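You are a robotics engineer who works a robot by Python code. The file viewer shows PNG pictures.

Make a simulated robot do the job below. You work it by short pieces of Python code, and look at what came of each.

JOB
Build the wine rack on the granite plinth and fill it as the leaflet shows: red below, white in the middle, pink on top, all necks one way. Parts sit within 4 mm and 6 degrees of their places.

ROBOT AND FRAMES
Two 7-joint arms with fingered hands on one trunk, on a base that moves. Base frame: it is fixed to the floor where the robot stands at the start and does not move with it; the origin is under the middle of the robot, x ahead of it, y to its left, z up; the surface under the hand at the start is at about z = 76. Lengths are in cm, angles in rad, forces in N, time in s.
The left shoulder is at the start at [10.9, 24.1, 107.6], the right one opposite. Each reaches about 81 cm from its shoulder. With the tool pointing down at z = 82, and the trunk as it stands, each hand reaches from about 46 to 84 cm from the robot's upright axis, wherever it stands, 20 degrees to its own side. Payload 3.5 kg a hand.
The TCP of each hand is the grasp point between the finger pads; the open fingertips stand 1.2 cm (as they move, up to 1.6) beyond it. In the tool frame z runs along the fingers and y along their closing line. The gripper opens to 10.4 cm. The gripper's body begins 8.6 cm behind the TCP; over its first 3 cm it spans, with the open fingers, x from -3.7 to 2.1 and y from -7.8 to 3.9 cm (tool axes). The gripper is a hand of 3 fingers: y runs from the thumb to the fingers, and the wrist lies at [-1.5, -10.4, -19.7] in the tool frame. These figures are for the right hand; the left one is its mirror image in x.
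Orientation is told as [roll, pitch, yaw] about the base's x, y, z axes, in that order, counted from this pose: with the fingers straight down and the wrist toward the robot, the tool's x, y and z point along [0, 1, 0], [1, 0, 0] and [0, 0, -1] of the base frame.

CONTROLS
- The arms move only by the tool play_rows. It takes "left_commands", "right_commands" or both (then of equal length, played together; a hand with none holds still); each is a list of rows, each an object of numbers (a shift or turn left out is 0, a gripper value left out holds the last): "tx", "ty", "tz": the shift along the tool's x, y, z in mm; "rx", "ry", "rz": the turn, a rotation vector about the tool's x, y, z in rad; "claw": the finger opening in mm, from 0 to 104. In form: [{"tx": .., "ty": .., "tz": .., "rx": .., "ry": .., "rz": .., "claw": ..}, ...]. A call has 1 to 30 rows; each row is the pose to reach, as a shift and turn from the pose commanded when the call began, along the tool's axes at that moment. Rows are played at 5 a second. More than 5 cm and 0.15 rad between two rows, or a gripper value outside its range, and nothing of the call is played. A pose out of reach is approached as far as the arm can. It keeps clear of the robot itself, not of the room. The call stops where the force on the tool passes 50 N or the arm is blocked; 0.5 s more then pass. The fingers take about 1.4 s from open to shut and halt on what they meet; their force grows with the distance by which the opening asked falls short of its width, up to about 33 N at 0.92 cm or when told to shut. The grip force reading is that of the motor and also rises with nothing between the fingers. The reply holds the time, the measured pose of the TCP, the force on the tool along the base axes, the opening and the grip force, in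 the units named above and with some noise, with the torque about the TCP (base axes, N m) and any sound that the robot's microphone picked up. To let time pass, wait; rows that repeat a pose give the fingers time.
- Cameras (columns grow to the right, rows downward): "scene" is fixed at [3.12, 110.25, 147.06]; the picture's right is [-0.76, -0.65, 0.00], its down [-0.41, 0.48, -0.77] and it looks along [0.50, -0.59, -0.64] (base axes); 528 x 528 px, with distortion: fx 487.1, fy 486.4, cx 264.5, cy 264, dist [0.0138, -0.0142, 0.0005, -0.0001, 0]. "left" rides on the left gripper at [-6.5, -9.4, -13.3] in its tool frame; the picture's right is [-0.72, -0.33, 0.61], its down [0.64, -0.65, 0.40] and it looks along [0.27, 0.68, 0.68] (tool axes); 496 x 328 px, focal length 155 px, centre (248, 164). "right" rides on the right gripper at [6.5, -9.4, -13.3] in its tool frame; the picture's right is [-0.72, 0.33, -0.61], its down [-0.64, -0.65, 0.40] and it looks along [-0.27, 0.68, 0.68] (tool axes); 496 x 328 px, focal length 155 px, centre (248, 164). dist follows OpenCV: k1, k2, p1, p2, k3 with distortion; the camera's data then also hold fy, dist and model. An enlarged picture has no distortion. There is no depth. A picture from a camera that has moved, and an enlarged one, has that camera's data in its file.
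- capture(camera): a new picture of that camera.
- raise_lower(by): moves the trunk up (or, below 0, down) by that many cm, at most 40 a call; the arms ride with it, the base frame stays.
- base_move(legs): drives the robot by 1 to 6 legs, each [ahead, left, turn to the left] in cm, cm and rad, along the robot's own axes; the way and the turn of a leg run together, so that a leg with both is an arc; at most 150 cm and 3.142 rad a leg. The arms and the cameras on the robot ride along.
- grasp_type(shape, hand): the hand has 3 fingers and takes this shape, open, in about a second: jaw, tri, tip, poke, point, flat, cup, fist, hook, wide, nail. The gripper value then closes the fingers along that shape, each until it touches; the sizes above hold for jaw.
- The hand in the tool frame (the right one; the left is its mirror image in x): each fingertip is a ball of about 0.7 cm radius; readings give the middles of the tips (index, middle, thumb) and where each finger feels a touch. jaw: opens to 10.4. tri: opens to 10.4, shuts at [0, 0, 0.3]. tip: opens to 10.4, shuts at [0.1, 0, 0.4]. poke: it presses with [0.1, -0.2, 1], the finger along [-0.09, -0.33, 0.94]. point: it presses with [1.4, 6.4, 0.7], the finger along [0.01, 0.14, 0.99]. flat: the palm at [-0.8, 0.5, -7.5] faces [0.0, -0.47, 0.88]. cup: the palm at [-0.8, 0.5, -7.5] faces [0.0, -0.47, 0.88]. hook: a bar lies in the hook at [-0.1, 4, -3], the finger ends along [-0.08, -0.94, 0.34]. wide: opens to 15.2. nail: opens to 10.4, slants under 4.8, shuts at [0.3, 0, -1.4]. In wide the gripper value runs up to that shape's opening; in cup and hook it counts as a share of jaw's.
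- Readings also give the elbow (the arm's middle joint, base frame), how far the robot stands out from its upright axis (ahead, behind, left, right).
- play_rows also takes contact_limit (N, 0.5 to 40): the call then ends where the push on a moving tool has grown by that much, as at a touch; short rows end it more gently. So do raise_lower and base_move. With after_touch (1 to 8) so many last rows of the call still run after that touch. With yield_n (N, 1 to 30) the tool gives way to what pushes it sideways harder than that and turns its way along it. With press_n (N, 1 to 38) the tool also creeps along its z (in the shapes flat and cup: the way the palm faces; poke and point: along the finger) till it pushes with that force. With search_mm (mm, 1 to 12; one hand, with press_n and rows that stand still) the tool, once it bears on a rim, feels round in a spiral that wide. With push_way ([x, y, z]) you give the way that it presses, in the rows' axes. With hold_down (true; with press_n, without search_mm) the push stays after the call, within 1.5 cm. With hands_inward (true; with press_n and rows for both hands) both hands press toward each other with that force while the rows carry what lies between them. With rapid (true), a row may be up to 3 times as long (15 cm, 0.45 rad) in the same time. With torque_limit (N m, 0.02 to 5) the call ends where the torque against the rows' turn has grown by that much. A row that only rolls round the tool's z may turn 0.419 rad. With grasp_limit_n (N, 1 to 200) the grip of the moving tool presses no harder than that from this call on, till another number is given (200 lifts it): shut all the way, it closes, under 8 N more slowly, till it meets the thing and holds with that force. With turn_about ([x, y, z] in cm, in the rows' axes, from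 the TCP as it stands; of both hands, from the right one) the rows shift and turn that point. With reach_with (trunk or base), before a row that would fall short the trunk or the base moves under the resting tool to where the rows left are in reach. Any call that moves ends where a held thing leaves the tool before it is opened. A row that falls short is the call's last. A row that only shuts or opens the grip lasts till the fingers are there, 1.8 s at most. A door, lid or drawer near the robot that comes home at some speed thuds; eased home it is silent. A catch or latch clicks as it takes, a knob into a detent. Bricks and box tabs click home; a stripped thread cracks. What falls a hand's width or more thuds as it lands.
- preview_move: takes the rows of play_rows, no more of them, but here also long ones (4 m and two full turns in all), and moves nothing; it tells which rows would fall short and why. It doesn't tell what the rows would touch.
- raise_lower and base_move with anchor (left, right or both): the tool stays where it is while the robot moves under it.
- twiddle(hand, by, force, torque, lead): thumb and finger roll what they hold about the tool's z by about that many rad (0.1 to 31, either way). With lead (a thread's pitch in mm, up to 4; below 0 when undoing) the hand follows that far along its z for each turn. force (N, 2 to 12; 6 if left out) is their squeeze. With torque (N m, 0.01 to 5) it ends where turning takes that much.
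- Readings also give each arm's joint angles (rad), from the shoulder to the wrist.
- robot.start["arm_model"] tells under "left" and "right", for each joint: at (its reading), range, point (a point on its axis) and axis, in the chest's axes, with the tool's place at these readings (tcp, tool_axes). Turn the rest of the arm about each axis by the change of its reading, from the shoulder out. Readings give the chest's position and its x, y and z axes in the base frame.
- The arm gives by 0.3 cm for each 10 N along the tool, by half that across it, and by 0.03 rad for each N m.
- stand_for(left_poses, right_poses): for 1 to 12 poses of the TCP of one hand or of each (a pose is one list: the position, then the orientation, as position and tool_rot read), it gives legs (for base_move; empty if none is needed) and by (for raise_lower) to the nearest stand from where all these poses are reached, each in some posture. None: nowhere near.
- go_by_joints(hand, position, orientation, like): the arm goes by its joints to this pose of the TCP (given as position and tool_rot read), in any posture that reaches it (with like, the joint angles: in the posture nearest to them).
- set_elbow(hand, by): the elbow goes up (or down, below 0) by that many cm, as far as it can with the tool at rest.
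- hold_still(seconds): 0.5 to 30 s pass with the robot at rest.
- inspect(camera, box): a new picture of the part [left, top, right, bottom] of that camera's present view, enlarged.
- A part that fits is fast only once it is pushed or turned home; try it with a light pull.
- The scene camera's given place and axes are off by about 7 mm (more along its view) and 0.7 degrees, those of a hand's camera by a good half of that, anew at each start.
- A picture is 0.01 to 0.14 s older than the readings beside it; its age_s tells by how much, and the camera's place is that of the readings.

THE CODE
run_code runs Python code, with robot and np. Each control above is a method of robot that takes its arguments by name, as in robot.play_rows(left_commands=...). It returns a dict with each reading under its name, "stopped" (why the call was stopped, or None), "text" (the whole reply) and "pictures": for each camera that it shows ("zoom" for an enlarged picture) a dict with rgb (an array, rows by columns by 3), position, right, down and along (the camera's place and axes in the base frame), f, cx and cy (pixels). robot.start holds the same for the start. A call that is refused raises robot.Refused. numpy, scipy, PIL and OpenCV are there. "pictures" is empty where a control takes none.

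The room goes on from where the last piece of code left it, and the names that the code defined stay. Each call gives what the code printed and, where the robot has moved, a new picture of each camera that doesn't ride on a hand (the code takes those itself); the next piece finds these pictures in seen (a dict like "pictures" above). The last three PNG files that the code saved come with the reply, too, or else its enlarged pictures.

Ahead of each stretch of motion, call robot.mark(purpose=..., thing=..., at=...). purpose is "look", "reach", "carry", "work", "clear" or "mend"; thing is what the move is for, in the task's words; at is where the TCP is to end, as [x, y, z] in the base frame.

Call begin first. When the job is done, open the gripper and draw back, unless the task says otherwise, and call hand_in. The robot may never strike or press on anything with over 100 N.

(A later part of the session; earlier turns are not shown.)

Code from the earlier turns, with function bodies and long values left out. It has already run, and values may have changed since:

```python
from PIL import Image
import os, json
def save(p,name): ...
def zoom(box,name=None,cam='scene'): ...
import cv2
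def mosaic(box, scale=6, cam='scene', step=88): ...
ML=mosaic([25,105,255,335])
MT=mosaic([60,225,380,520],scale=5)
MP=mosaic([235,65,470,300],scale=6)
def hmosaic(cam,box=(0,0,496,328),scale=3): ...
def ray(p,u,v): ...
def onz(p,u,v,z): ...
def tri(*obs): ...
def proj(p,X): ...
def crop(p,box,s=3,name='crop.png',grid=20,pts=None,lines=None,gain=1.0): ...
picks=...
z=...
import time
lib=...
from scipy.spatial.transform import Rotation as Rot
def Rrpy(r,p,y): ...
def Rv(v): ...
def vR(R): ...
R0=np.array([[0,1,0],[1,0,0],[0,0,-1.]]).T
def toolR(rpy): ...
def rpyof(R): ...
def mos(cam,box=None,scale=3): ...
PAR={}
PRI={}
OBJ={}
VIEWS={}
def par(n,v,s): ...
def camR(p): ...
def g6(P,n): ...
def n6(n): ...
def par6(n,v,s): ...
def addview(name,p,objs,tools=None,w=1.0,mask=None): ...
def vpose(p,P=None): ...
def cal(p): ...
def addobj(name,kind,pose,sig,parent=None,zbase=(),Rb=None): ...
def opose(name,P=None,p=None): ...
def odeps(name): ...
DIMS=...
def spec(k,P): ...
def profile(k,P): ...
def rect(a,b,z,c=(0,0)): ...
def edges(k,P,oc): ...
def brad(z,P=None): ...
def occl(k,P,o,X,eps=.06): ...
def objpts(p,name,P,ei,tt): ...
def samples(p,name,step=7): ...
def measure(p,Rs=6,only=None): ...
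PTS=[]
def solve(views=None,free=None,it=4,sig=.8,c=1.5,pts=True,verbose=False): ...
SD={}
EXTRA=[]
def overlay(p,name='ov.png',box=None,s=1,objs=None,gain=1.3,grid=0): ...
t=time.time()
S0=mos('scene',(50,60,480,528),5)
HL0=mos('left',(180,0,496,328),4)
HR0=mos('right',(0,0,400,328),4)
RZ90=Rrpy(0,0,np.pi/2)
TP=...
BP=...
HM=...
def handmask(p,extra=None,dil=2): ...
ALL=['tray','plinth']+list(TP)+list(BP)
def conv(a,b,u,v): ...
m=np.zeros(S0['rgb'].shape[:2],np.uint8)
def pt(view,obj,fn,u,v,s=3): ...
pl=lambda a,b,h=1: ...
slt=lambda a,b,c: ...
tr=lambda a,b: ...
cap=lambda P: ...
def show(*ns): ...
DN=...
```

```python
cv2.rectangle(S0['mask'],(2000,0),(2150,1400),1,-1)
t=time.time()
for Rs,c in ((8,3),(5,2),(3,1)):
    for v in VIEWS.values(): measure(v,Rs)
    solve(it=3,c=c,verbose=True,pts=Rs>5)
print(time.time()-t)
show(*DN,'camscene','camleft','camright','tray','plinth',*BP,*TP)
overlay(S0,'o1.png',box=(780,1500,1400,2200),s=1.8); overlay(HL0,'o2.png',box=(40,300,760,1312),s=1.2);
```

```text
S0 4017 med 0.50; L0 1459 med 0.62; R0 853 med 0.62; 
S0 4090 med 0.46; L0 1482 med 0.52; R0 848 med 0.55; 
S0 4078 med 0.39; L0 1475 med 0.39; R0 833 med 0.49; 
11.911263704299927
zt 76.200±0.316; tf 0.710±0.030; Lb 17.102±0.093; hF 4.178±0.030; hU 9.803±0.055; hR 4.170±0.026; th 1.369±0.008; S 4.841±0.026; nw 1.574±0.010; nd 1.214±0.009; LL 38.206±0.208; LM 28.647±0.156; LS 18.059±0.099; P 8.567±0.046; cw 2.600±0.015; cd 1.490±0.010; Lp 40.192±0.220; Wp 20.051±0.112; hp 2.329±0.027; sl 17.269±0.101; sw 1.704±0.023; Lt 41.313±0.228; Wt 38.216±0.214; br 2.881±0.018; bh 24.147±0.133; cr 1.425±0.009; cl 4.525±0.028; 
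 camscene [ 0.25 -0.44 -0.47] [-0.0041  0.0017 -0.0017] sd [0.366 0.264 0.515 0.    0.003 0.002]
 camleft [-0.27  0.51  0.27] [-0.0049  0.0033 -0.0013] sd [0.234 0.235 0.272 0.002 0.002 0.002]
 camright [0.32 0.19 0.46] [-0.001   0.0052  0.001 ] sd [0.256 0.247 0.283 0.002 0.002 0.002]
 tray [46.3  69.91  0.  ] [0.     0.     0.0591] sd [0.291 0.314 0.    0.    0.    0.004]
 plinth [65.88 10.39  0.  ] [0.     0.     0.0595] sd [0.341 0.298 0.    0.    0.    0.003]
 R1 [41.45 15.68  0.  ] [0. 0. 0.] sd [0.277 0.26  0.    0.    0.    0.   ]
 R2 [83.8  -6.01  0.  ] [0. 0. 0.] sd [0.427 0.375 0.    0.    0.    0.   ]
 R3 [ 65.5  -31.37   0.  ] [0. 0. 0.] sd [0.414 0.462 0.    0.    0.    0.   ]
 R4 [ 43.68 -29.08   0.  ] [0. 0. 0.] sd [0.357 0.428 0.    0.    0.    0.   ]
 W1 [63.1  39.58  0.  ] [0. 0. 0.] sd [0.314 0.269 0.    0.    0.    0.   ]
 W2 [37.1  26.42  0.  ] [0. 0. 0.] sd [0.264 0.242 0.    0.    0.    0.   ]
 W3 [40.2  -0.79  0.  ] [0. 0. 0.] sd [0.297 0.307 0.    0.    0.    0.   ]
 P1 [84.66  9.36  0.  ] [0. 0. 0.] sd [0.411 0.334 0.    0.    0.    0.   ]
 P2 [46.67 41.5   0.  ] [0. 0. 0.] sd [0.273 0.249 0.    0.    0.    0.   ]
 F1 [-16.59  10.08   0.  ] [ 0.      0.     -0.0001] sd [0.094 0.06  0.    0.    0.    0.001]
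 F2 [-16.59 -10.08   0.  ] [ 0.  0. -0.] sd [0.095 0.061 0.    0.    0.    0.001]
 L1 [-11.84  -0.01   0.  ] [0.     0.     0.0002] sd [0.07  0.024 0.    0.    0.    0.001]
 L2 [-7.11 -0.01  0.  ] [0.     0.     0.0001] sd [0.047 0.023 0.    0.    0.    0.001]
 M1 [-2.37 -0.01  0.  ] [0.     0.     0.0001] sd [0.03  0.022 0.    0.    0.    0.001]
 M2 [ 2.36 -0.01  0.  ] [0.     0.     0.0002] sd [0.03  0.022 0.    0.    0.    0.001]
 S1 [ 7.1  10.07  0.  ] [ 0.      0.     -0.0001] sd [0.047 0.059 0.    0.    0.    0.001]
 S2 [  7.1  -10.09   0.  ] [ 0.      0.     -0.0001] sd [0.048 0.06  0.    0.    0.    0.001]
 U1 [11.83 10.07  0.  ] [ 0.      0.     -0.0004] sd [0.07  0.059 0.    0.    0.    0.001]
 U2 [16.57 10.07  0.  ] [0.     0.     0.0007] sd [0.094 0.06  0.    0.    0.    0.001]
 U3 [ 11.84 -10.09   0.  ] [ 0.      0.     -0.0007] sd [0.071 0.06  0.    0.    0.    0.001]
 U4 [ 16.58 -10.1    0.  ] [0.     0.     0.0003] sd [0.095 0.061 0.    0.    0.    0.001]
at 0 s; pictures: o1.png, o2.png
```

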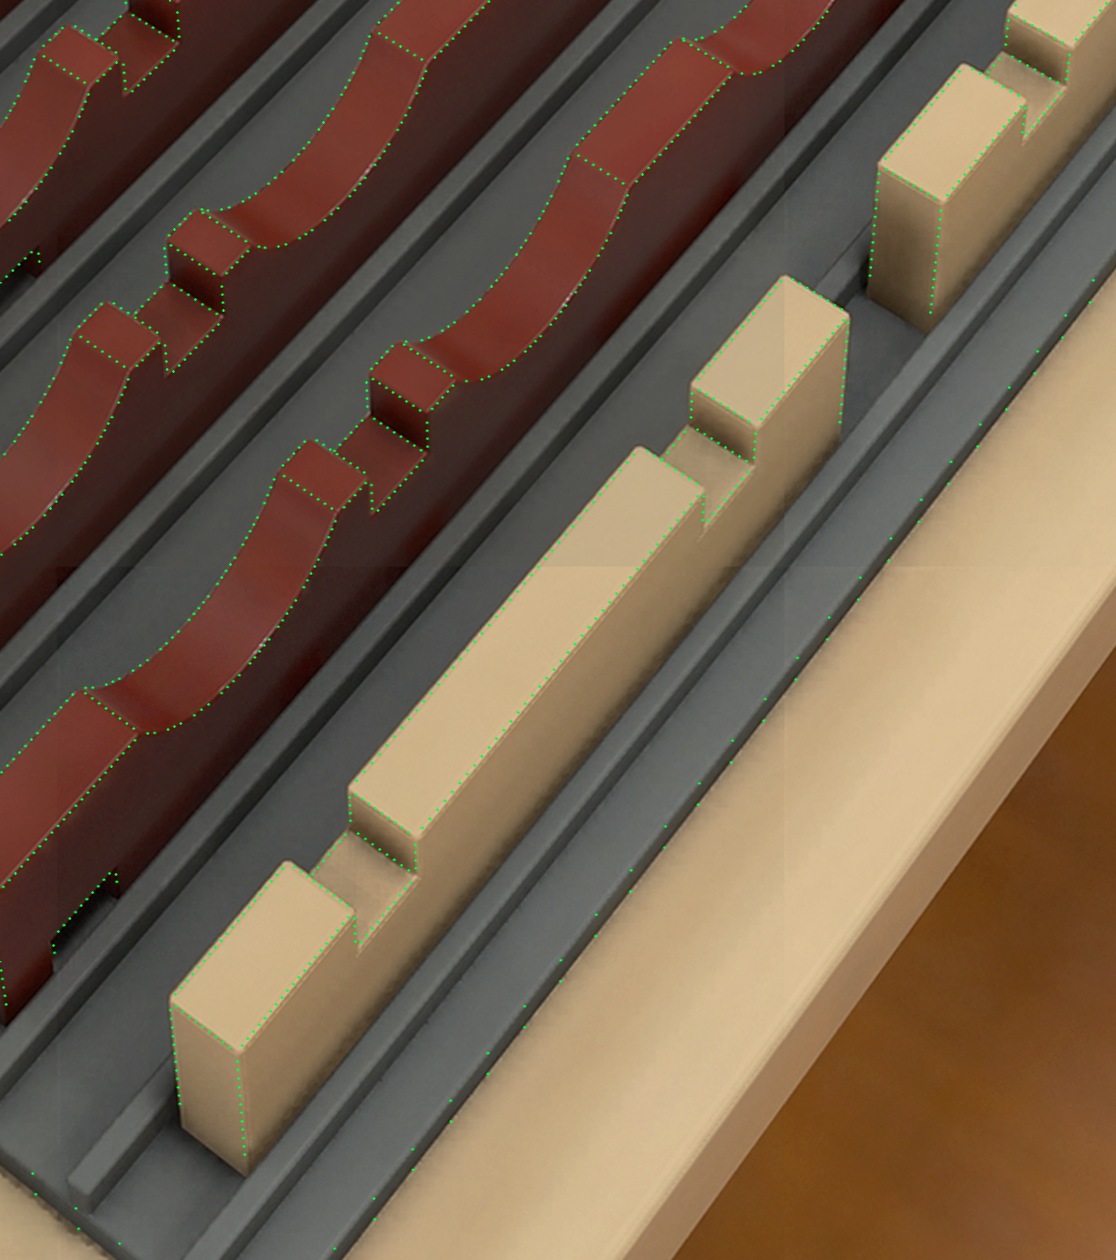

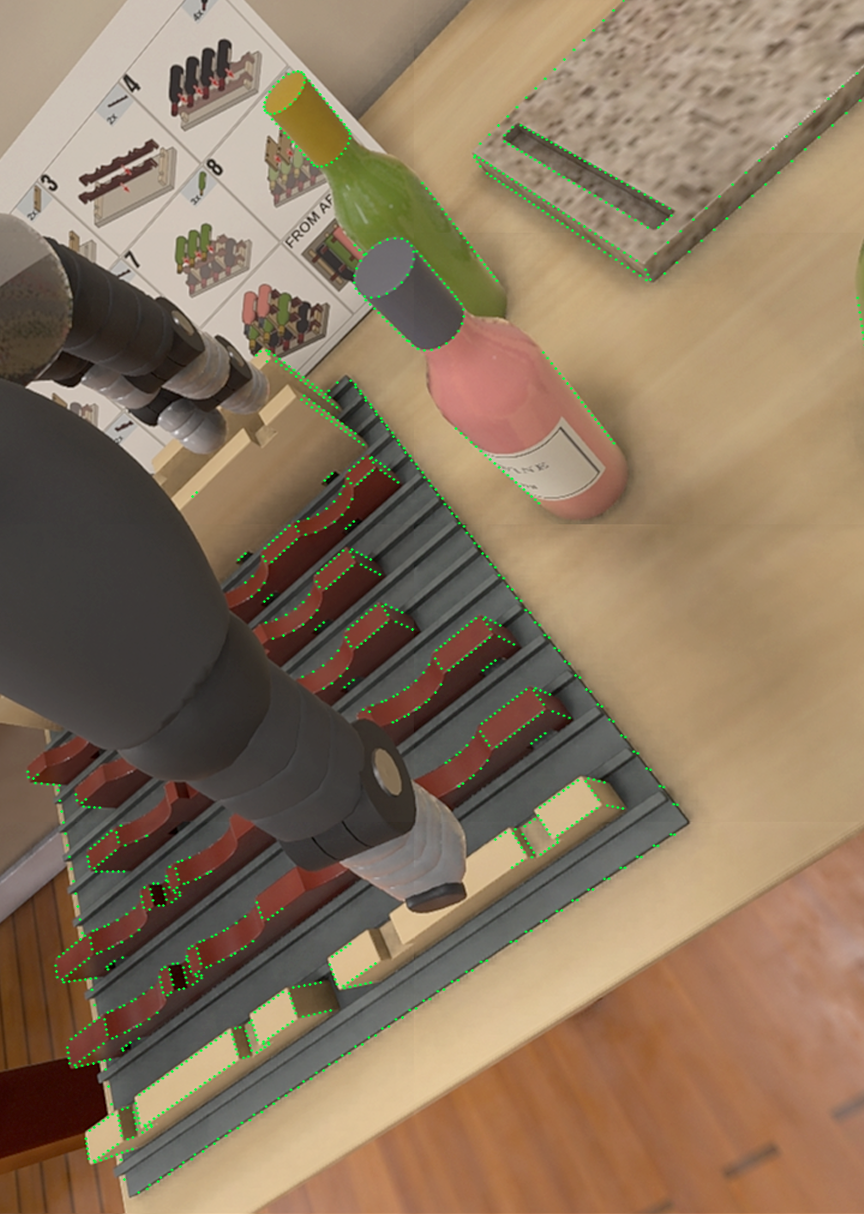

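```python
cS=cal(S0); cL=cal(HL0); cR=cal(HR0); cML=dict(ML,position=cS['position'],right=cS['right'],down=cS['down'],along=cS['along'])
zt=PAR['zt']
k=1/.7
print('table far-right corner',onz(cS,960*k,188*k,zt),' far edge',onz(cS,630*k,400*k,zt),onz(cS,5*k,760*k,zt))
print('front edge',onz(cS,1435*k,648*k,zt),onz(cS,715*k,1600*k,zt),onz(cL,1260,672,zt),onz(cL,260,1305,zt),onz(cR,0,1225,zt))
print('right edge',onz(cR,1168,950,zt),onz(cR,1142,1290,zt),'left edge',onz(cS,5*k,1105*k,zt),onz(cS,640*k,1625*k,zt))
print('leaflet TR',tri((cML,1013,33),(cL,191,245)),'BR',tri((cML,1334,721),(cR,563,374)),'foot',onz(cR,705,297,zt),onz(cML,200,1092,zt))
TR=tri((cML,1013,33),(cL,191,245))[0]; print('TL',onz(cML,49,490,TR[2]))
print('leg',onz(cS,1362*k,997*k,0),onz(cS,1322*k,985*k,0))
r=robot.preview_move(right_commands=[dict(tx=0,ty=200,tz=0),dict(ty=200,tz=200,rz=-1.5)])
print({k:v for k,v in r.items() if k!='pictures'})
for poses in ([[64.9,27.5,81,0,0,1.63]],[[66.9,-6.7,81,0,0,1.63]],[[30.3,58.9,80,0,0,.06]],[[63.4,60.8,85,0,0,.06]]):
    print(poses,robot.stand_for(right_poses=poses)['text'])
print(robot.stand_for(left_poses=[[29.1,79,80,0,0,.06]],right_poses=[[30.3,58.9,80,0,0,.06]])['text'])
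p=zoom([330,0,528,330],'body.png')
```

```text
table far-right corner [ 98.07 -35.4   76.2 ]  far edge [93.39 19.53 76.2 ] [91.68 78.81 76.2 ]
front edge [27.5   8.29 76.2 ] [23.42 88.04 76.2 ] [26.8  17.25 76.2 ] [23.01 79.72 76.2 ] [26.73 17.93 76.2 ]
right edge [ 65.28 -37.45  76.2 ] [ 40.28 -39.38  76.2 ] left edge [67.36 93.38 76.2 ] [25.06 90.71 76.2 ]
leaflet TR (array([ 86.55,  37.22, 102.84]), array([0.05, 0.05])) BR (array([71.7 , 35.95, 76.59]), array([0.01, 0.01])) foot [90.82 37.5  76.2 ] [87.61 79.59 76.2 ]
TL [ 83.16  79.36 102.84]
leg [ 33.13 -32.42   0.  ] [ 37.38 -31.13   0.  ]
{'stopped': None, 'text': 'right hand would fall short: row 2 (row 2: joint 7 at its end (1 is at the shoulder); short by 8.7 cm and 0.646 rad; another posture of the arm reaches the last pose; with reach_with the robot looks for a place from which the rows are in reach)\nright fingertips at the last pose, as now bent (base frame): [[64.9, 11.5, 86.4], [66.6, 11.5, 86.3], [64.7, -0.2, 86.5]]', 'right hand would fall short': 'row 2 (row 2: joint 7 at its end (1 is at the shoulder); short by 8.7 cm and 0.646 rad; another posture of the arm reaches the last pose; with reach_with the robot looks for a place from which the rows are in reach)', 'right fingertips at the last pose, as now bent (base frame)': [[64.9, 11.5, 86.4], [66.6, 11.5, 86.3], [64.7, -0.2, 86.5]]}
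[[64.9, 27.5, 81, 0, 0, 1.63]] legs: [[15.0, 7.5, 0.0], [0.0, 0.0, 0.262]]
by: 0.0
[[66.9, -6.7, 81, 0, 0, 1.63]] legs: [[15.0, -7.5, 0.0]]
by: 0.0
[[30.3, 58.9, 80, 0, 0, 0.06]] legs: [[-7.5, 45.0, 0.0]]
by: 0.0
[[63.4, 60.8, 85, 0, 0, 0.06]] legs: [[7.5, 52.5, 0.0]]
by: 0.0
legs: [[-15.0, 45.0, 0.0]]
by: 0.0
at 0 s; pictures: scene, body.png
```

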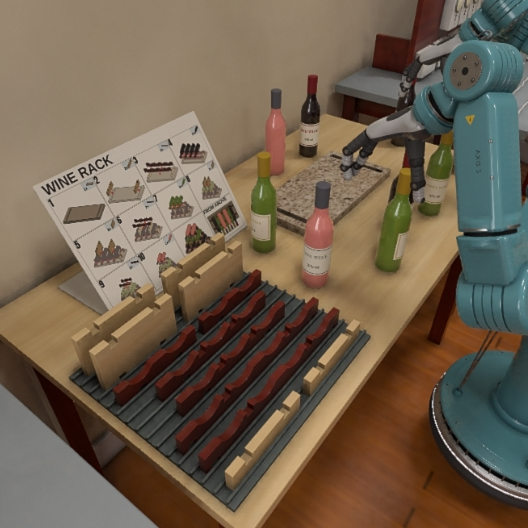

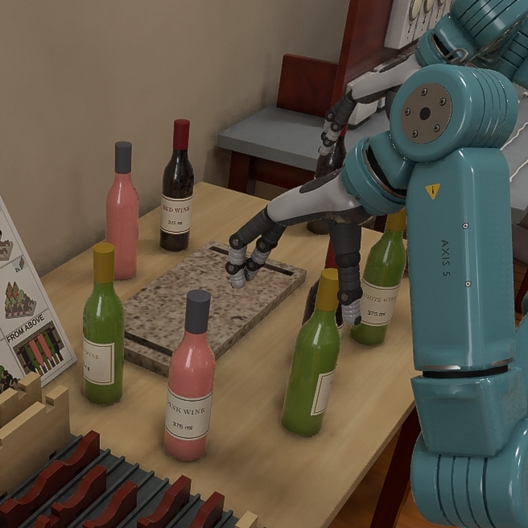

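```python
lib2=r'''
AM={h:{k:np.array(v,float) for k,v in robot.start['arm_model'][h].items()} for h in('left','right')}
for h in AM:
    AM[h]['axis']/=np.linalg.norm(AM[h]['axis'],axis=1)[:,None]
    U,_,Vt=np.linalg.svd(AM[h]['tool_axes'].T); AM[h]['Rt']=U@Vt
def RaN(a,t):
    t=np.atleast_1d(t); a=np.broadcast_to(a,(len(t),3)); K=np.zeros((len(t),3,3))
    K[:,0,1]=-a[:,2];K[:,0,2]=a[:,1];K[:,1,0]=a[:,2];K[:,1,2]=-a[:,0];K[:,2,0]=-a[:,1];K[:,2,1]=a[:,0]
    return np.eye(3)+np.sin(t)[:,None,None]*K+(1-np.cos(t))[:,None,None]*(K@K)
def fk(h,q,chest):
    m=AM[h];R=chest[1].copy();t=chest[0].copy();pts=[];axs=[]
    for i in range(7):
        pts.append(t+R@m['point'][i]);axs.append(R@m['axis'][i]); Ri=Rv(m['axis'][i]*(q[i]-m['at'][i]))
        t=t+R@(m['point'][i]-Ri@m['point'][i]);R=R@Ri
    return t+R@m['tcp'],R@m['Rt'],np.array(pts),np.array(axs)
def _ang(a,u,v):
    u=u-(u@a)[...,None]*a; v=v-(v@a)[...,None]*a
    return np.arctan2(np.cross(u,v)@a,(u*v).sum(-1))
def _dec(R,a1,a2,a3,s):
    v=R@a3; c=a1@a2; d1=v@a1; d2=a3@a2
    al=(d1-c*d2)/(1-c*c); be=(d2-c*d1)/(1-c*c); n=np.cross(a1,a2)
    g=np.sqrt(np.maximum(1-al*al-be*be-2*al*be*c,0)/(n@n))*s
    z=al[:,None]*a1+be[:,None]*a2+g[:,None]*n
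    t2=_ang(a2,np.broadcast_to(a3,z.shape),z); t1=_ang(a1,z,v)
    R3=(RaN(a1,t1)@RaN(a2,t2)).transpose(0,2,1)@R; u=np.cross(a3,a2)
    return np.stack([t1,t2,_ang(a3,np.broadcast_to(u,z.shape),R3@u)],1)
def ikall(h,pos,R,chest,n=72):
    """all solutions over the elbow's swivel: q, elbow, limit margin"""
    m=AM[h];a=m['axis'];p=m['point'];S=p[1];W0=p[5]
    pc=chest[1].T@(np.asarray(pos,float)-chest[0]);Rc=chest[1].T@R; Rd=Rc@m['Rt'].T; Wd=pc+Rd@(W0-m['tcp']); d=np.linalg.norm(Wd-S)
    if 'tab' not in m:
        t=np.linspace(.03,2.6,400)-m['at'][3]; D=np.linalg.norm(p[3]+RaN(a[3],t)@(W0-p[3])-S,axis=1); i=D.argmax(); m['tab']=(D[i:][::-1],t[i:][::-1])
    D,t=m['tab']
    if d>D[-1] or d<D[0]: return np.zeros((0,7)),np.zeros((0,3)),np.zeros(0)
    t4=np.interp(d,D,t);R4=Rv(a[3]*t4);u=(p[3]+R4@(W0-p[3])-S)/d;v=(Wd-S)/d
    c=np.cross(u,v);Ra=Rv(c/np.linalg.norm(c)*np.arccos(np.clip(u@v,-1,1)))
    Rs=RaN(v,np.linspace(-np.pi,np.pi,n,endpoint=False))@Ra; E=(S+Rs@(p[3]-S))@chest[1].T+chest[0]
    Rw=(Rs@R4).transpose(0,2,1)@Rd; Q=[]
    ws=[_dec(Rw,a[4],a[5],a[6],s) for s in(1,-1)]
    for s in(1,-1):
        sh=_dec(Rs,a[0],a[1],a[2],s)
        for w in ws: Q.append(np.concatenate([sh,np.full((n,1),t4),w],1)+m['at'])
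    Q=np.concatenate(Q);E=np.tile(E,(4,1));mid=m['range'].mean(1);Q=(Q-mid+np.pi)%(2*np.pi)-np.pi+mid
    mg=np.minimum(Q-m['range'][:,0],m['range'][:,1]-Q).min(1); ok=mg>-0.005
    return Q[ok],E[ok],mg[ok]
def chestof(r): return np.array(r['chest position'],float),np.array(r['chest axes'],float).T
'''
open('lib2.py','w').write(lib2); exec(lib2)
st=robot.start; ch=chestof(st)
for h in AM:
    p,R,pts,_=fk(h,st[h+'_joint angles'],ch); print(p,rpyof(R),pts[3],pts[5],st[h+'_position'],st[h+'_elbow'])
    Q,E,mg=ikall(h,st[h+'_position'],toolR(st[h+'_tool_rot']),ch,36)
    print(AM[h]['tab'][0][[0,-1]])
    print(np.c_[Q,E,mg])
```

```text
[ 32.37  46.64 108.13] [-0.  0. -0.] [  9.71  54.14 103.43] [ 21.97  48.16 127.87] [32.36, 46.56, 108.13] [9.81, 53.87, 103.45]
[21.17 58.29]
[[  2.93  -0.2    1.6    2.13  -1.99  -1.39  -1.89  24.44  21.03 134.56   0.04]
 [  2.78  -0.19   1.48   2.13  -1.91  -1.54  -1.94  28.02  21.15 132.44   0.19]
 [  2.63  -0.17   1.36   2.13  -1.84  -1.69  -1.99  31.27  21.78 129.92   0.23]
 [  2.49  -0.13   1.24   2.13  -1.77  -1.84  -2.03  34.09  22.89 127.06   0.17]
 [  2.35  -0.08   1.13   2.13  -1.7   -2.    -2.06  36.39  24.44 123.95   0.01]
 [ -0.1    1.33   1.44   2.13   1.7   -2.01   0.36   9.71  54.14 103.43  -0.  ]
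 [ -0.7    1.31   1.94   2.13   1.76  -1.85   0.33   6.13  54.01 105.55   0.15]
 [ -1.14   1.24   2.26   2.13   1.83  -1.7    0.29   2.88  53.39 108.08   0.01]
 [  2.93  -0.2    1.6    2.13   1.15   1.39   1.26  24.44  21.03 134.56   0.04]
 [  2.78  -0.19   1.48   2.13   1.23   1.54   1.2   28.02  21.15 132.44   0.19]
 [  2.63  -0.17   1.36   2.13   1.3    1.69   1.15  31.27  21.78 129.92   0.23]
 [  2.49  -0.13   1.24   2.13   1.37   1.84   1.11  34.09  22.89 127.06   0.17]
 [  2.35  -0.08   1.13   2.13   1.44   2.     1.09  36.39  24.44 123.95   0.01]
 [ -0.1    1.33   1.44   2.13  -1.44   2.01  -2.79   9.71  54.14 103.43  -0.  ]
 [ -0.7    1.31   1.94   2.13  -1.38   1.85  -2.81   6.13  54.01 105.55   0.15]
 [ -1.14   1.24   2.26   2.13  -1.31   1.7   -2.85   2.88  53.39 108.08   0.01]
 [  2.44   1.83  -1.21   2.13   1.76  -1.85   0.33   6.13  54.01 105.55   0.15]
 [  2.     1.9   -0.88   2.13   1.83  -1.7    0.29   2.88  53.39 108.08   0.31]
 [  1.72   2.01  -0.71   2.13   1.9   -1.55   0.25   0.06  52.28 110.93   0.38]
 [  1.53   2.12  -0.63   2.13   1.98  -1.4    0.19  -2.24  50.73 114.04   0.38]
 [  1.38   2.24  -0.61   2.13   2.08  -1.26   0.12  -3.96  48.78 117.29   0.32]
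 [  1.25   2.36  -0.61   2.13   2.18  -1.13   0.03  -5.04  46.49 120.6    0.2 ]
 [  1.14   2.48  -0.63   2.13   2.31  -1.01  -0.08  -5.44  43.92 123.85   0.08]
 [  2.44   1.83  -1.21   2.13  -1.38   1.85  -2.81   6.13  54.01 105.55   0.15]
 [  2.     1.9   -0.88   2.13  -1.31   1.7   -2.85   2.88  53.39 108.08   0.15]
 [  1.72   2.01  -0.71   2.13  -1.24   1.55  -2.89   0.06  52.28 110.93   0.11]
 [  1.53   2.12  -0.63   2.13  -1.16   1.4   -2.95  -2.24  50.73 114.04   0.05]]
[ 45.04   5.84 106.74] [ 0. -0.  0.] [ 39.52 -21.64 117.16] [ 34.59   4.3  126.45] [45.14, 5.7, 106.7] [39.56, -21.72, 117.2]
[21.17 58.29]
[[  2.87   0.02  -1.94   1.76   1.93  -1.16   1.59  26.93 -21.82 133.25   0.1 ]
 [  2.74   0.06  -1.82   1.76   1.81  -1.3    1.64  29.73 -22.92 131.33   0.22]
 [  2.62   0.08  -1.7    1.76   1.7   -1.43   1.66  32.35 -23.59 129.     0.35]
 [  2.49   0.09  -1.57   1.76   1.59  -1.57   1.67  34.71 -23.81 126.33   0.44]
 [  2.36   0.08  -1.44   1.76   1.48  -1.71   1.67  36.74 -23.57 123.4    0.3 ]
 [  2.23   0.06  -1.31   1.76   1.37  -1.85   1.65  38.37 -22.88 120.29   0.16]
 [  2.11   0.02  -1.19   1.76   1.26  -1.98   1.61  39.55 -21.77 117.12   0.02]
 [  2.87   0.02  -1.94   1.76  -1.22   1.16  -1.55  26.93 -21.82 133.25   0.1 ]
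 [  2.74   0.06  -1.82   1.76  -1.34   1.3   -1.51  29.73 -22.92 131.33   0.22]
 [  2.62   0.08  -1.7    1.76  -1.45   1.43  -1.48  32.35 -23.59 129.     0.35]
 [  2.49   0.09  -1.57   1.76  -1.55   1.57  -1.47  34.71 -23.81 126.33   0.44]
 [  2.36   0.08  -1.44   1.76  -1.66   1.71  -1.48  36.74 -23.57 123.4    0.3 ]
 [  2.23   0.06  -1.31   1.76  -1.77   1.85  -1.5   38.37 -22.88 120.29   0.16]
 [  2.11   0.02  -1.19   1.76  -1.88   1.98  -1.53  39.55 -21.77 117.12   0.02]]
at 0 s; pictures: none, as the robot has not moved
```

```python
pL=np.array(st['left_position']);RL=toolR(st['left_tool_rot'])
def intool(p,u,v,x):  # point on tool plane x=const
    o,d=ray(p,u,v); o=RL.T@(o-pL); d=RL.T@d; return o+d*(x-o[0])/d[0]
cMP=dict(MP,position=cS['position'],right=cS['right'],down=cS['down'],along=cS['along'])
for n,q,x in [('mid tip',(678,668),1.2),('mid DIP',(668,606),1.2),('mid PIP',(678,510),1.3),('mid MCP',(815,410),1.4),('idx tip',(718,640),-.64),('idx DIP',(738,595),-.6),('idx PIP',(785,522),-.6),('th tip',(1104,795),0),('th IP',(1097,712),0),('th MP',(1088,585),0),('th base',(1078,470),0)]:
    print(n,intool(cMP,*q,x))
lib3=r'''
def hand_spheres(h,w):
    """centres (tool frame) and radii; w = opening in cm"""
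    s=w/10.4; S=[]
    def chain(P,R,n=3):
        for i in range(len(P)-1):
            for t in np.linspace(0,1,n,endpoint=False): S.append([*(np.array(P[i])*(1-t)+np.array(P[i+1])*t),R[i]*(1-t)+R[i+1]*t])
        S.append([*P[-1],R[-1]])
    for x0,x1 in((.6,.7),(-1.1,-1.5)):
        chain([(x0,.7+w/2,.4),(x0,1.6+4.6*s,-1.7),(x0,3.0+3.3*s,-3.9-.2*s),(x1,2.6,-8.2)],[.7,.9,1.0,1.15])
    chain([(0,-.75-w/2,.3),(0,-1.6-4.5*s,-2.1),(-.2,-3.0-3.1*s,-5.2),(-.6,-5.2,-9)],[.75,.95,1.15,1.7])
    nf=len(S)
    S+=[[-.6,1.5,-9.2,2.3],[-.8,-1,-10.8,2.9],[-1,-3.8,-11.8,3.2],[-1.5,-6.2,-14.2,4.1],[-1.5,-8.2,-16.8,4.3],[-1.5,-10.4,-19.7,4.8],[6.5,-9.6,-13.8,2.2],[3,-8.5,-14.5,2.2]]
    S=np.array(S)
    if h=='left': S[:,0]*=-1
    return S,nf
def arm_spheres(h,q,chest):
    _,_,p,a=fk(h,q,chest); S=[]
    for t in np.linspace(0,1,6): S.append([*(p[1]*(1-t)+p[3]*t),5.5])
    for t in np.linspace(0,1,6): S.append([*((p[4]+(p[4]-p[5])*.4)*(1-t)+p[5]*t),4.8])
    return np.array(S)
'''
open('lib3.py','w').write(lib3); exec(lib3)
Sx=cal(mos('scene',(300,0,528,400),3)); im=Sx['rgb'].copy()
for h in AM:
    p=np.array(st[h+'_position']);R=toolR(st[h+'_tool_rot']); S,_=hand_spheres(h,10.4); S[:,:3]=S[:,:3]@R.T+p
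    for s in np.r_[S,arm_spheres(h,st[h+'_joint angles'],ch)]:
        uv=proj(Sx,s[:3]); cv2.circle(im,(int(uv[0]),int(uv[1])),int(s[3]*Sx['f']/((s[:3]-Sx['position'])@Sx['along'])),(255,255,0),1)
Image.fromarray(im).save('o1.png')
```

```text
mid tip [1.2  5.73 0.13]
mid DIP [ 1.2   6.27 -1.56]
mid PIP [ 1.3   6.26 -4.41]
mid MCP [ 1.4   2.69 -8.3 ]
idx tip [-0.64  5.64  0.02]
idx DIP [-0.6   5.19 -1.53]
idx PIP [-0.6   4.11 -4.04]
th tip [ 0.   -6.23 -0.11]
th IP [ 0.   -5.56 -2.26]
th MP [ 0.   -4.62 -5.45]
th base [ 0.   -3.75 -8.21]
at 0 s; pictures: o1.png
```

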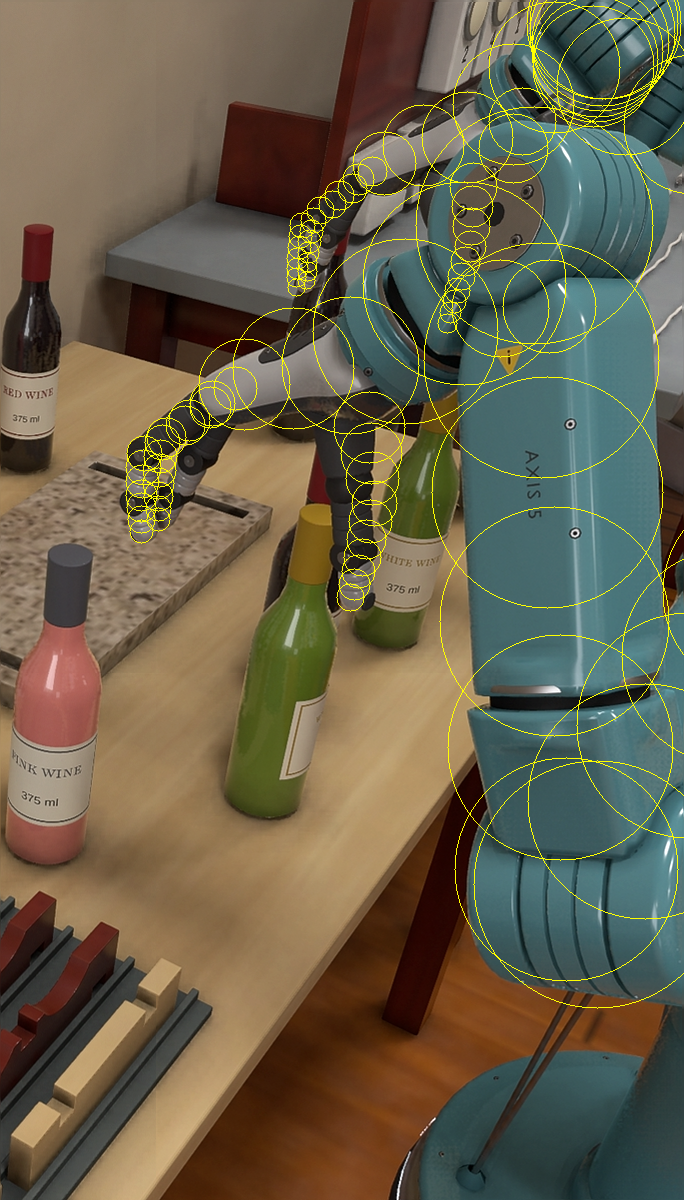

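```python
lib3=lib3.replace("(0,-1.6-4.5*s,-2.1),(-.2,-3.0-3.1*s,-5.2),(-.6,-5.2,-9)","(0,-1.5-4.1*s,-2.1),(0,-2.5-2.2*s,-5.3),(-.3,-3.8,-8.5)").replace("[-1.5,-10.4,-19.7,4.8]","[-1.5,-10.4,-19.7,5.4]")+r'''
WORLD={}   # name -> (kind,t,R)
def sdbox(X,c,hs,R):
    q=abs((X-c)@R)-hs; return np.linalg.norm(np.maximum(q,0),axis=-1)+np.minimum(q.max(-1),0)
TY=.0595; RT=Rrpy(0,0,TY)
def sd_obj(kind,t,R,X):
    if kind=='B':
        L=(X-t)@R; r=np.hypot(L[...,0],L[...,1]); z=L[...,2]; d=[]
        for rr,z0,z1 in((2.88,0,15.2),(2.3,15,17),(1.45,15,24.15)):
            a=r-rr;b=abs(z-(z0+z1)/2)-(z1-z0)/2; d.append(np.hypot(np.maximum(a,0),np.maximum(b,0))+np.minimum(np.maximum(a,b),0))
        return np.min(d,0)
    if kind=='plinth': hs=np.array([PAR['Wp'],PAR['Lp'],PAR['hp']])/2
    elif kind=='tray': hs=np.array([PAR['Wt'],PAR['Lt'],PAR['tf']+.6])/2
    else: L,hh=spec(kind,PAR)[:2]; hs=np.array([L,1.4,hh])/2
    return sdbox(X,t+R[:,2]*hs[2],hs,R)
_lb=np.array([70.5,57.1,76.4]);_lt=np.array([84.9,58.3,102.9]);_u=(_lt-_lb)/np.linalg.norm(_lt-_lb);_v=RT[:,1]-_u*(RT[:,1]@_u)
FIX=dict(table=(np.array([60.2,27.6,74.2]),np.array([34.2,65.5,2]),RT),wall=(np.array([104.5,27.6,100]),np.array([9,200,200]),RT),
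 leaflet=((_lb+_lt)/2,np.array([15.3,21.5,.4]),np.stack([_u,_v,np.cross(_u,_v)],1)))
def clear(S,skip=(),world=None):
    out={}
    for n,(c,hs,R) in FIX.items():
        if n not in skip: out[n]=(sdbox(S[...,:3],c,hs,R)-S[...,3]).min(-1)
    for n,(k,t,R) in (WORLD if world is None else world).items():
        if n not in skip: out[n]=(sd_obj(k,t,R,S[...,:3])-S[...,3]).min(-1)
    return out
def worst(d,k=3): return ' '.join('%s:%.1f'%(n,v) for n,v in sorted(d.items(),key=lambda x:x[1])[:k])
def hs_world(h,pos,R,w):
    S,nf=hand_spheres(h,w); S[:,:3]=S[:,:3]@R.T+pos; return S,nf
def chest_at(b,c):  # b: base x,y,heading ; c: chest ahead, z, pitch
    Rb=Rrpy(0,0,b[2]); return np.array([b[0],b[1],0])+Rb@[c[0],0,c[1]],Rb@Rrpy(0,c[2],0)
def arm_opts(h,pos,R,chest,skip=(),world=None,n=36):
    Q,E,mg=ikall(h,pos,R,chest,n); ok=(Q[:,5]<0)&(Q[:,1]<1.6) if len(Q) else np.zeros(0,bool); Q,E,mg=Q[ok],E[ok],mg[ok]
    if not len(Q): return Q,E,mg,mg
    Sh=chest[0]+chest[1]@AM[h]['point'][1]; W=np.asarray(pos)+R@[-1.5 if h=='right' else 1.5,-10.4,-19.7]
    t=np.linspace(0,1,6)[None,:,None]
    X=np.concatenate([Sh*(1-t)+E[:,None]*t,E[:,None]*(1-t[:,:5])+W*t[:,:5]],1); S=np.concatenate([X,np.full(X.shape[:2]+(1,),5.6)],2)
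    return Q,E,mg,np.min(list(clear(S,skip,world).values()),0)
'''
open('lib3.py','w').write(lib3); exec(lib3)
for n in ALL: WORLD[n]=(OBJ[n]['kind'],*opose(n))
def rack(x,y,z): 
    t,R=opose('plinth'); p=t+R@[x,y,0]; p[2]=z; return p
KP={'footL/R':('right',rack(0,17.13,80.2),toolR([0,0,TY+np.pi/2])),'footR/R':('right',rack(0,-17.13,80.2),toolR([0,0,TY+np.pi/2])),'footR/L':('left',rack(0,-17.13,80.2),toolR([0,0,TY-np.pi/2])),
'railback/R':('right',rack(4.84,0,82),toolR([0,0,TY])),'railfront/L':('left',rack(-4.84,0,82),toolR([0,0,TY])),'railfront/R':('right',rack(-4.84,0,82),toolR([0,0,TY]))}
for n,(h,p,R) in KP.items():
    S,nf=hs_world(h,p,R,2); print(n,worst(clear(S[nf:])))
for c in [(8.9,108.2,.25),(8.9,118,.25),(8.9,128,.25),(0,118,0),(0,128,0)]:
  print(c)
  for n,(h,p,R) in KP.items():
    res=[]
    for bx in (4,8,12):
      for by in range(-30,60,6):
        for hd in (-.6,-.3,0,.3,.6):
            Q,E,mg,cl=arm_opts(h,p,R,chest_at((bx,by,hd),c),n=18)
            ok=(mg>.15)&(cl>2)
            if ok.any(): res.append((int(ok.sum()),bx,by,hd,round(cl[ok].max(),1),round(Q[0,3],2)))
    res.sort(reverse=True); r0=[r for r in res if r[3]==0]; print('  ',n,len(res),res[:1],r0[:2])
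```

```text
footL/R W1:5.6 plinth:8.6 table:10.9
footR/R R3:7.9 plinth:8.6 R2:9.8
footR/L plinth:8.6 R2:10.1 table:10.9
railback/R P1:7.3 plinth:10.4 table:12.7
railfront/L R1:3.5 W3:8.1 plinth:10.4
railfront/R R1:5.3 W3:7.0 plinth:10.4
(8.9, 108.2, 0.25)
   footL/R 76 [(7, 12, -12, 0.6, np.float64(5.0), np.float64(0.94))] [(2, 12, 12, 0, np.float64(4.3), np.float64(1.01)), (2, 8, 54, 0, np.float64(5.5), np.float64(1.25))]
   footR/R 63 [(6, 4, 24, 0.3, np.float64(5.9), np.float64(1.08))] [(6, 4, 18, 0, np.float64(6.1), np.float64(0.78)), (5, 12, 30, 0, np.float64(5.2), np.float64(1.12))]
   footR/L 73 [(4, 12, 18, -0.3, np.float64(5.6), np.float64(1.15))] [(3, 4, -30, 0, np.float64(5.6), np.float64(0.93)), (2, 12, -6, 0, np.float64(5.0), np.float64(1.42))]
   railback/R 126 [(6, 12, 12, 0, np.float64(10.8), np.float64(1.67))] [(6, 12, 12, 0, np.float64(10.8), np.float64(1.67)), (6, 12, 6, 0, np.float64(11.3), np.float64(1.5))]
   railfront/L 63 [(6, 4, -30, -0.3, np.float64(6.3), np.float64(1.99))] [(3, 12, 12, 0, np.float64(3.6), np.float64(1.93)), (3, 8, 18, 0, np.float64(2.6), np.float64(1.59))]
   railfront/R 93 [(5, 12, 12, 0, np.float64(5.9), np.float64(2.06))] [(5, 12, 12, 0, np.float64(5.9), np.float64(2.06)), (5, 12, 6, 0, np.float64(5.7), np.float64(1.89))]
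(8.9, 118, 0.25)
   footL/R 88 [(6, 12, 0, 0.6, np.float64(11.8), np.float64(1.4))] [(4, 8, 54, 0, np.float64(10.3), np.float64(1.07)), (4, 4, 54, 0, np.float64(7.5), np.float64(0.69))]
   footR/R 83 [(13, 4, 18, 0, np.float64(8.0), np.float64(0.39))] [(13, 4, 18, 0, np.float64(8.0), np.float64(0.39)), (13, 4, 12, 0, np.float64(8.8), np.float64(0.59))]
   footR/L 80 [(8, 12, 30, -0.6, np.float64(11.1), np.float64(0.89))] [(6, 4, -30, 0, np.float64(6.8), np.float64(0.68)), (4, 12, -6, 0, np.float64(11.0), np.float64(1.26))]
   railback/R 128 [(7, 12, -6, 0.6, np.float64(14.7), np.float64(1.76))] [(5, 12, 54, 0, np.float64(11.0), np.float64(1.52)), (5, 12, 18, 0, np.float64(12.2), np.float64(1.67))]
   railfront/L 80 [(6, 12, -30, -0.3, np.float64(7.7), np.float64(2.1))] [(3, 12, 12, 0, np.float64(3.9), np.float64(1.8)), (2, 12, 18, 0, np.float64(3.6), np.float64(1.6))]
   railfront/R 126 [(6, 8, 54, 0.3, np.float64(5.6), np.float64(1.84))] [(4, 12, 54, 0, np.float64(5.0), np.float64(1.88)), (4, 12, 12, 0, np.float64(6.2), np.float64(1.93))]
(8.9, 128, 0.25)
   footL/R 68 [(13, 8, 54, 0, np.float64(11.3), np.float64(0.63))] [(13, 8, 54, 0, np.float64(11.3), np.float64(0.63)), (9, 8, 48, 0, np.float64(11.5), np.float64(0.77))]
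   footR/R 67 [(13, 12, 24, 0, np.float64(10.4), np.float64(0.71))] [(13, 12, 24, 0, np.float64(10.4), np.float64(0.71)), (13, 8, 12, 0, np.float64(8.9), np.float64(0.53))]
   footR/L 64 [(11, 8, -30, 0, np.float64(9.7), np.float64(0.62))] [(11, 8, -30, 0, np.float64(9.7), np.float64(0.62)), (8, 8, -12, 0, np.float64(9.6), np.float64(0.65))]
   railback/R 110 [(9, 12, 54, 0.3, np.float64(12.3), np.float64(1.42))] [(9, 4, 54, 0, np.float64(7.3), np.float64(0.69)), (8, 12, 54, 0, np.float64(10.9), np.float64(1.26))]
   railfront/L 102 [(4, 12, 42, -0.6, np.float64(3.8), np.float64(0.96))] [(2, 12, 18, 0, np.float64(3.2), np.float64(1.35)), (2, 12, 12, 0, np.float64(3.7), np.float64(1.56))]
   railfront/R 143 [(6, 12, 54, 0, np.float64(4.9), np.float64(1.64))] [(6, 12, 54, 0, np.float64(4.9), np.float64(1.64)), (6, 8, 54, 0, np.float64(5.0), np.float64(1.49))]
(0, 118, 0)
   footL/R 51 [(6, 8, 42, 0.3, np.float64(9.4), np.float64(1.04))] [(5, 12, 48, 0, np.float64(7.6), np.float64(0.71)), (4, 12, 54, 0, np.float64(6.5), np.float64(0.54))]
   footR/R 46 [(13, 12, 12, 0, np.float64(8.3), np.float64(0.34))] [(13, 12, 12, 0, np.float64(8.3), np.float64(0.34)), (13, 12, 6, 0, np.float64(8.0), np.float64(0.42))]
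   footR/L 45 [(13, 8, 18, -0.6, np.float64(4.6), np.float64(0.25))] [(7, 12, -24, 0, np.float64(7.2), np.float64(0.64)), (6, 12, -30, 0, np.float64(5.2), np.float64(0.51))]
   railback/R 90 [(7, 12, 54, 0.6, np.float64(12.2), np.float64(1.54))] [(7, 8, 48, 0, np.float64(6.3), np.float64(0.86)), (6, 4, 36, 0, np.float64(6.0), np.float64(0.64))]
   railfront/L 62 [(6, 12, -30, -0.6, np.float64(7.6), np.float64(2.0))] [(1, 12, 12, 0, np.float64(2.3), np.float64(1.45)), (1, 12, 6, 0, np.float64(2.5), np.float64(1.61))]
   railfront/R 117 [(6, 12, 54, 0.6, np.float64(5.8), np.float64(1.85))] [(3, 12, 54, 0, np.float64(4.0), np.float64(1.53)), (3, 12, 12, 0, np.float64(4.9), np.float64(1.58))]
(0, 128, 0)
   footL/R 34 [(13, 8, 48, 0.3, np.float64(8.8), np.float64(0.41))] []
   footR/R 28 [(13, 12, 18, 0.3, np.float64(9.8), np.float64(0.61))] []
   footR/L 29 [(13, 8, -18, -0.3, np.float64(8.9), np.float64(0.39))] []
   railback/R 71 [(12, 8, 42, 0, np.float64(6.9), np.float64(0.51))] [(12, 8, 42, 0, np.float64(6.9), np.float64(0.51)), (11, 8, 36, 0, np.float64(8.4), np.float64(0.63))]
   railfront/L 71 [(4, 12, 18, -0.6, np.float64(4.8), np.float64(1.65))] [(2, 8, -30, 0, np.float64(4.5), np.float64(1.2)), (2, 4, -30, 0, np.float64(4.1), np.float64(0.93))]
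   railfront/R 110 [(6, 12, 54, 0.3, np.float64(5.0), np.float64(1.51))] [(6, 12, 54, 0, np.float64(4.3), np.float64(1.26)), (5, 12, 48, 0, np.float64(5.0), np.float64(1.41))]
at 0 s; pictures: none, as the robot has not moved
```

```python
LOG=[]
def upd(r):
    global st,ch
    st=r; ch=chestof(r); LOG.append({k:v for k,v in r.items() if k not in('pictures','text')}); return r
def brief(hs=('left','right')):
    print('t',st['clock'],'stopped',st['stopped'],'base',st['robot x, y, heading'],'chest',st['chest position'],'pitch %.3f'%np.arcsin(-ch[1][2,0]))
    for h in hs: print(h,st[h+'_position'],st[h+'_tool_rot'],'F',st[h+'_contact_force'],'M',st[h+'_moment'],'w',st[h+'_grip_width'],st[h+'_grip_force'],'q',np.round(st[h+'_joint angles'],2),'elb',st[h+'_elbow'])
robot.mark(purpose='reach',thing='the two feet of the rack',at=[30.3,58.9,80])
r=upd(robot.raise_lower(by=12)); print(r['text'])
```

```text
clock: 2.1
left_position: [32.43, 46.59, 120.04]
left_tool_rot: [0.007, 0.0, 0.0]
left_contact_force: [-0.3, -0.2, 0.3]
left_moment: [0.0, 0.03, -0.01]
left_grip_width: 10.34
left_grip_force: 0.1
left_shape: jaw
left_fingertips: [[-0.64, 5.85, 0.32], [1.23, 5.9, 0.41], [-0.02, -5.83, 0.19]]
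left_joint angles: [0.239, 1.358, 0.923, 2.065, 1.578, -1.986, 0.346]
left_elbow: [9.08, 53.61, 115.71]
right_position: [45.2, 5.54, 118.56]
right_tool_rot: [0.002, 0.001, 0.001]
right_contact_force: [-0.1, -0.8, -0.2]
right_moment: [0.0, 0.02, -0.01]
right_grip_width: 10.36
right_grip_force: 0.1
right_shape: jaw
right_fingertips: [[0.69, 5.75, 0.28], [-1.06, 5.88, 0.44], [-0.04, -5.88, 0.23]]
right_joint angles: [2.136, 0.07, -1.403, 1.641, -1.777, 1.733, -1.604]
right_elbow: [33.88, -23.72, 133.13]
trunk travel left (down, up): [-29.5, 45.9]
robot x, y, heading: [0.05, -0.17, -0.002]
stands out: [52.8, 24.0, 60.3, 30.2]
chest position: [4.89, -0.05, 120.03]
chest axes: [[0.9912, 0.0, -0.1327], [0.0, 1.0, -0.0001], [0.1327, 0.0001, 0.9912]]
at 2 s; pictures: scene
```

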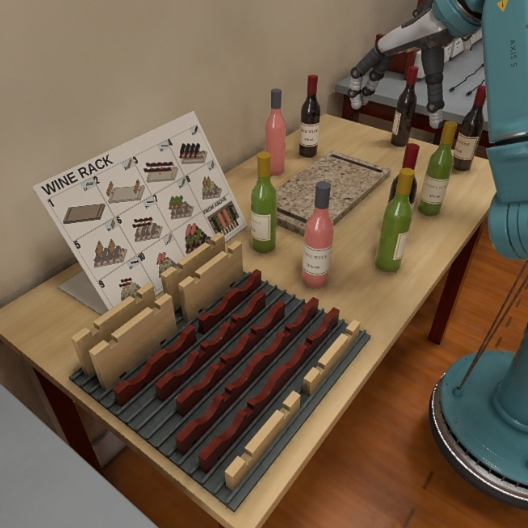

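```python
def tool(h,r=None):
    r=r or st; return np.array(r[h+'_position'],float),toolR(r[h+'_tool_rot'])
def mountof(p,h,r=None):
    t,R=tool(h,r); return R.T@(p['position']-t),R.T@camR(p)
def robotmask(p,hands=('left','right'),pad=.6):
    H,W=p['rgb'].shape[:2]; m=np.zeros((H,W),np.uint8); p['R']=camR(p); q=cal(p)
    for h in hands:
        S=np.r_[hs_world(h,*tool(h),st[h+'_grip_width'])[0],arm_spheres(h,st[h+'_joint angles'],ch)]
        for s in S:
            z=(s[:3]-q['position'])@q['along']
            if z<s[3]+2: continue
            uv=proj(q,s[:3]); k=np.linalg.norm(s[:3]-q['position'])/z
            if abs(uv).max()<2e4: cv2.circle(m,(int(uv[0]),int(uv[1])),int((s[3]+pad)*q['f']/z*k),1,-1)
    return m
PRESENT=list(ALL)
def look(name,cam,box=None,scale=4,objs=None,extra=None):
    p=mos(cam,box,scale); tools={h:tool(h) for h in AM}
    if cam=='scene': m=robotmask(p)
    else: m=handmask(p,extra)|robotmask(p,[h for h in AM if h!=cam])
    p['st']=LOG[-1]
    return addview(name,p,objs or PRESENT,tools,mask=m)
def fit(views,Rs=((8,3),(4,1.5),(3,1)),free=None,allv=None,only=None):
    for R_,c in Rs:
        for v in views: measure(VIEWS[v],R_,only)
        solve(views=allv,free=free,it=2,c=c,pts=False,verbose=(R_==Rs[-1][0]))
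S1=look('S1','scene',(235,55,515,300),6)
L1=look('L1','left',(180,0,496,328),4); R1=look('R1','right',(0,0,400,328),4)
for p,h,r in((HL0,'left',robot.start),(L1,'left',st),(HR0,'right',robot.start),(R1,'right',st)):
    a,b=mountof(p,h,r); print(a,np.array2string(vR(b),precision=4))
fit(['S1','L1','R1'])
show(*DN,'camscene','camleft','camright','tray','plinth','R3','R4')
overlay(S1,'o1.png',s=.75);
```

```text
[ -6.55  -9.34 -13.21] [-0.6778 -0.8404 -2.345 ]
[ -6.55  -9.33 -13.25] [-0.675  -0.8362 -2.3473]
[  6.48  -9.47 -13.29] [-0.6789  0.8373  2.3466]
[  6.71  -9.53 -13.35] [-0.6785  0.838   2.3469]
S0 4078 med 0.41; L0 1475 med 0.38; R0 833 med 0.49; S1 1533 med 0.51; L1 1499 med 0.35; R1 1005 med 0.38; 
zt 76.302±0.261; tf 0.790±0.022; Lb 17.042±0.043; hF 4.157±0.019; hU 9.780±0.027; hR 4.155±0.016; th 1.368±0.004; S 4.823±0.012; nw 1.567±0.007; nd 1.213±0.007; LL 38.068±0.096; LM 28.541±0.072; LS 17.989±0.047; P 8.537±0.021; cw 2.589±0.008; cd 1.485±0.006; Lp 40.073±0.101; Wp 19.999±0.053; hp 2.336±0.018; sl 17.226±0.050; sw 1.696±0.015; Lt 41.175±0.107; Wt 38.093±0.106; br 2.882±0.009; bh 24.112±0.062; cr 1.422±0.004; cl 4.509±0.014; 
 camscene [ 0.42 -0.56 -0.27] [-0.0045  0.0008 -0.002 ] sd [0.343 0.241 0.339 0.    0.003 0.002]
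 camleft [-0.28  0.47  0.24] [-0.0037  0.0025 -0.0013] sd [0.232 0.233 0.268 0.002 0.002 0.002]
 camright [0.21 0.16 0.48] [-0.0006  0.0076  0.0008] sd [0.232 0.244 0.279 0.002 0.002 0.002]
 tray [46.21 69.81  0.  ] [0.     0.     0.0598] sd [0.28  0.263 0.    0.    0.    0.003]
 plinth [65.8  10.48  0.  ] [0.     0.     0.0595] sd [0.288 0.275 0.    0.    0.    0.003]
 R3 [ 65.44 -31.17   0.  ] [0. 0. 0.] sd [0.363 0.316 0.    0.    0.    0.   ]
 R4 [ 43.63 -28.78   0.  ] [0. 0. 0.] sd [0.346 0.287 0.    0.    0.    0.   ]
at 2 s; pictures: o1.png
```

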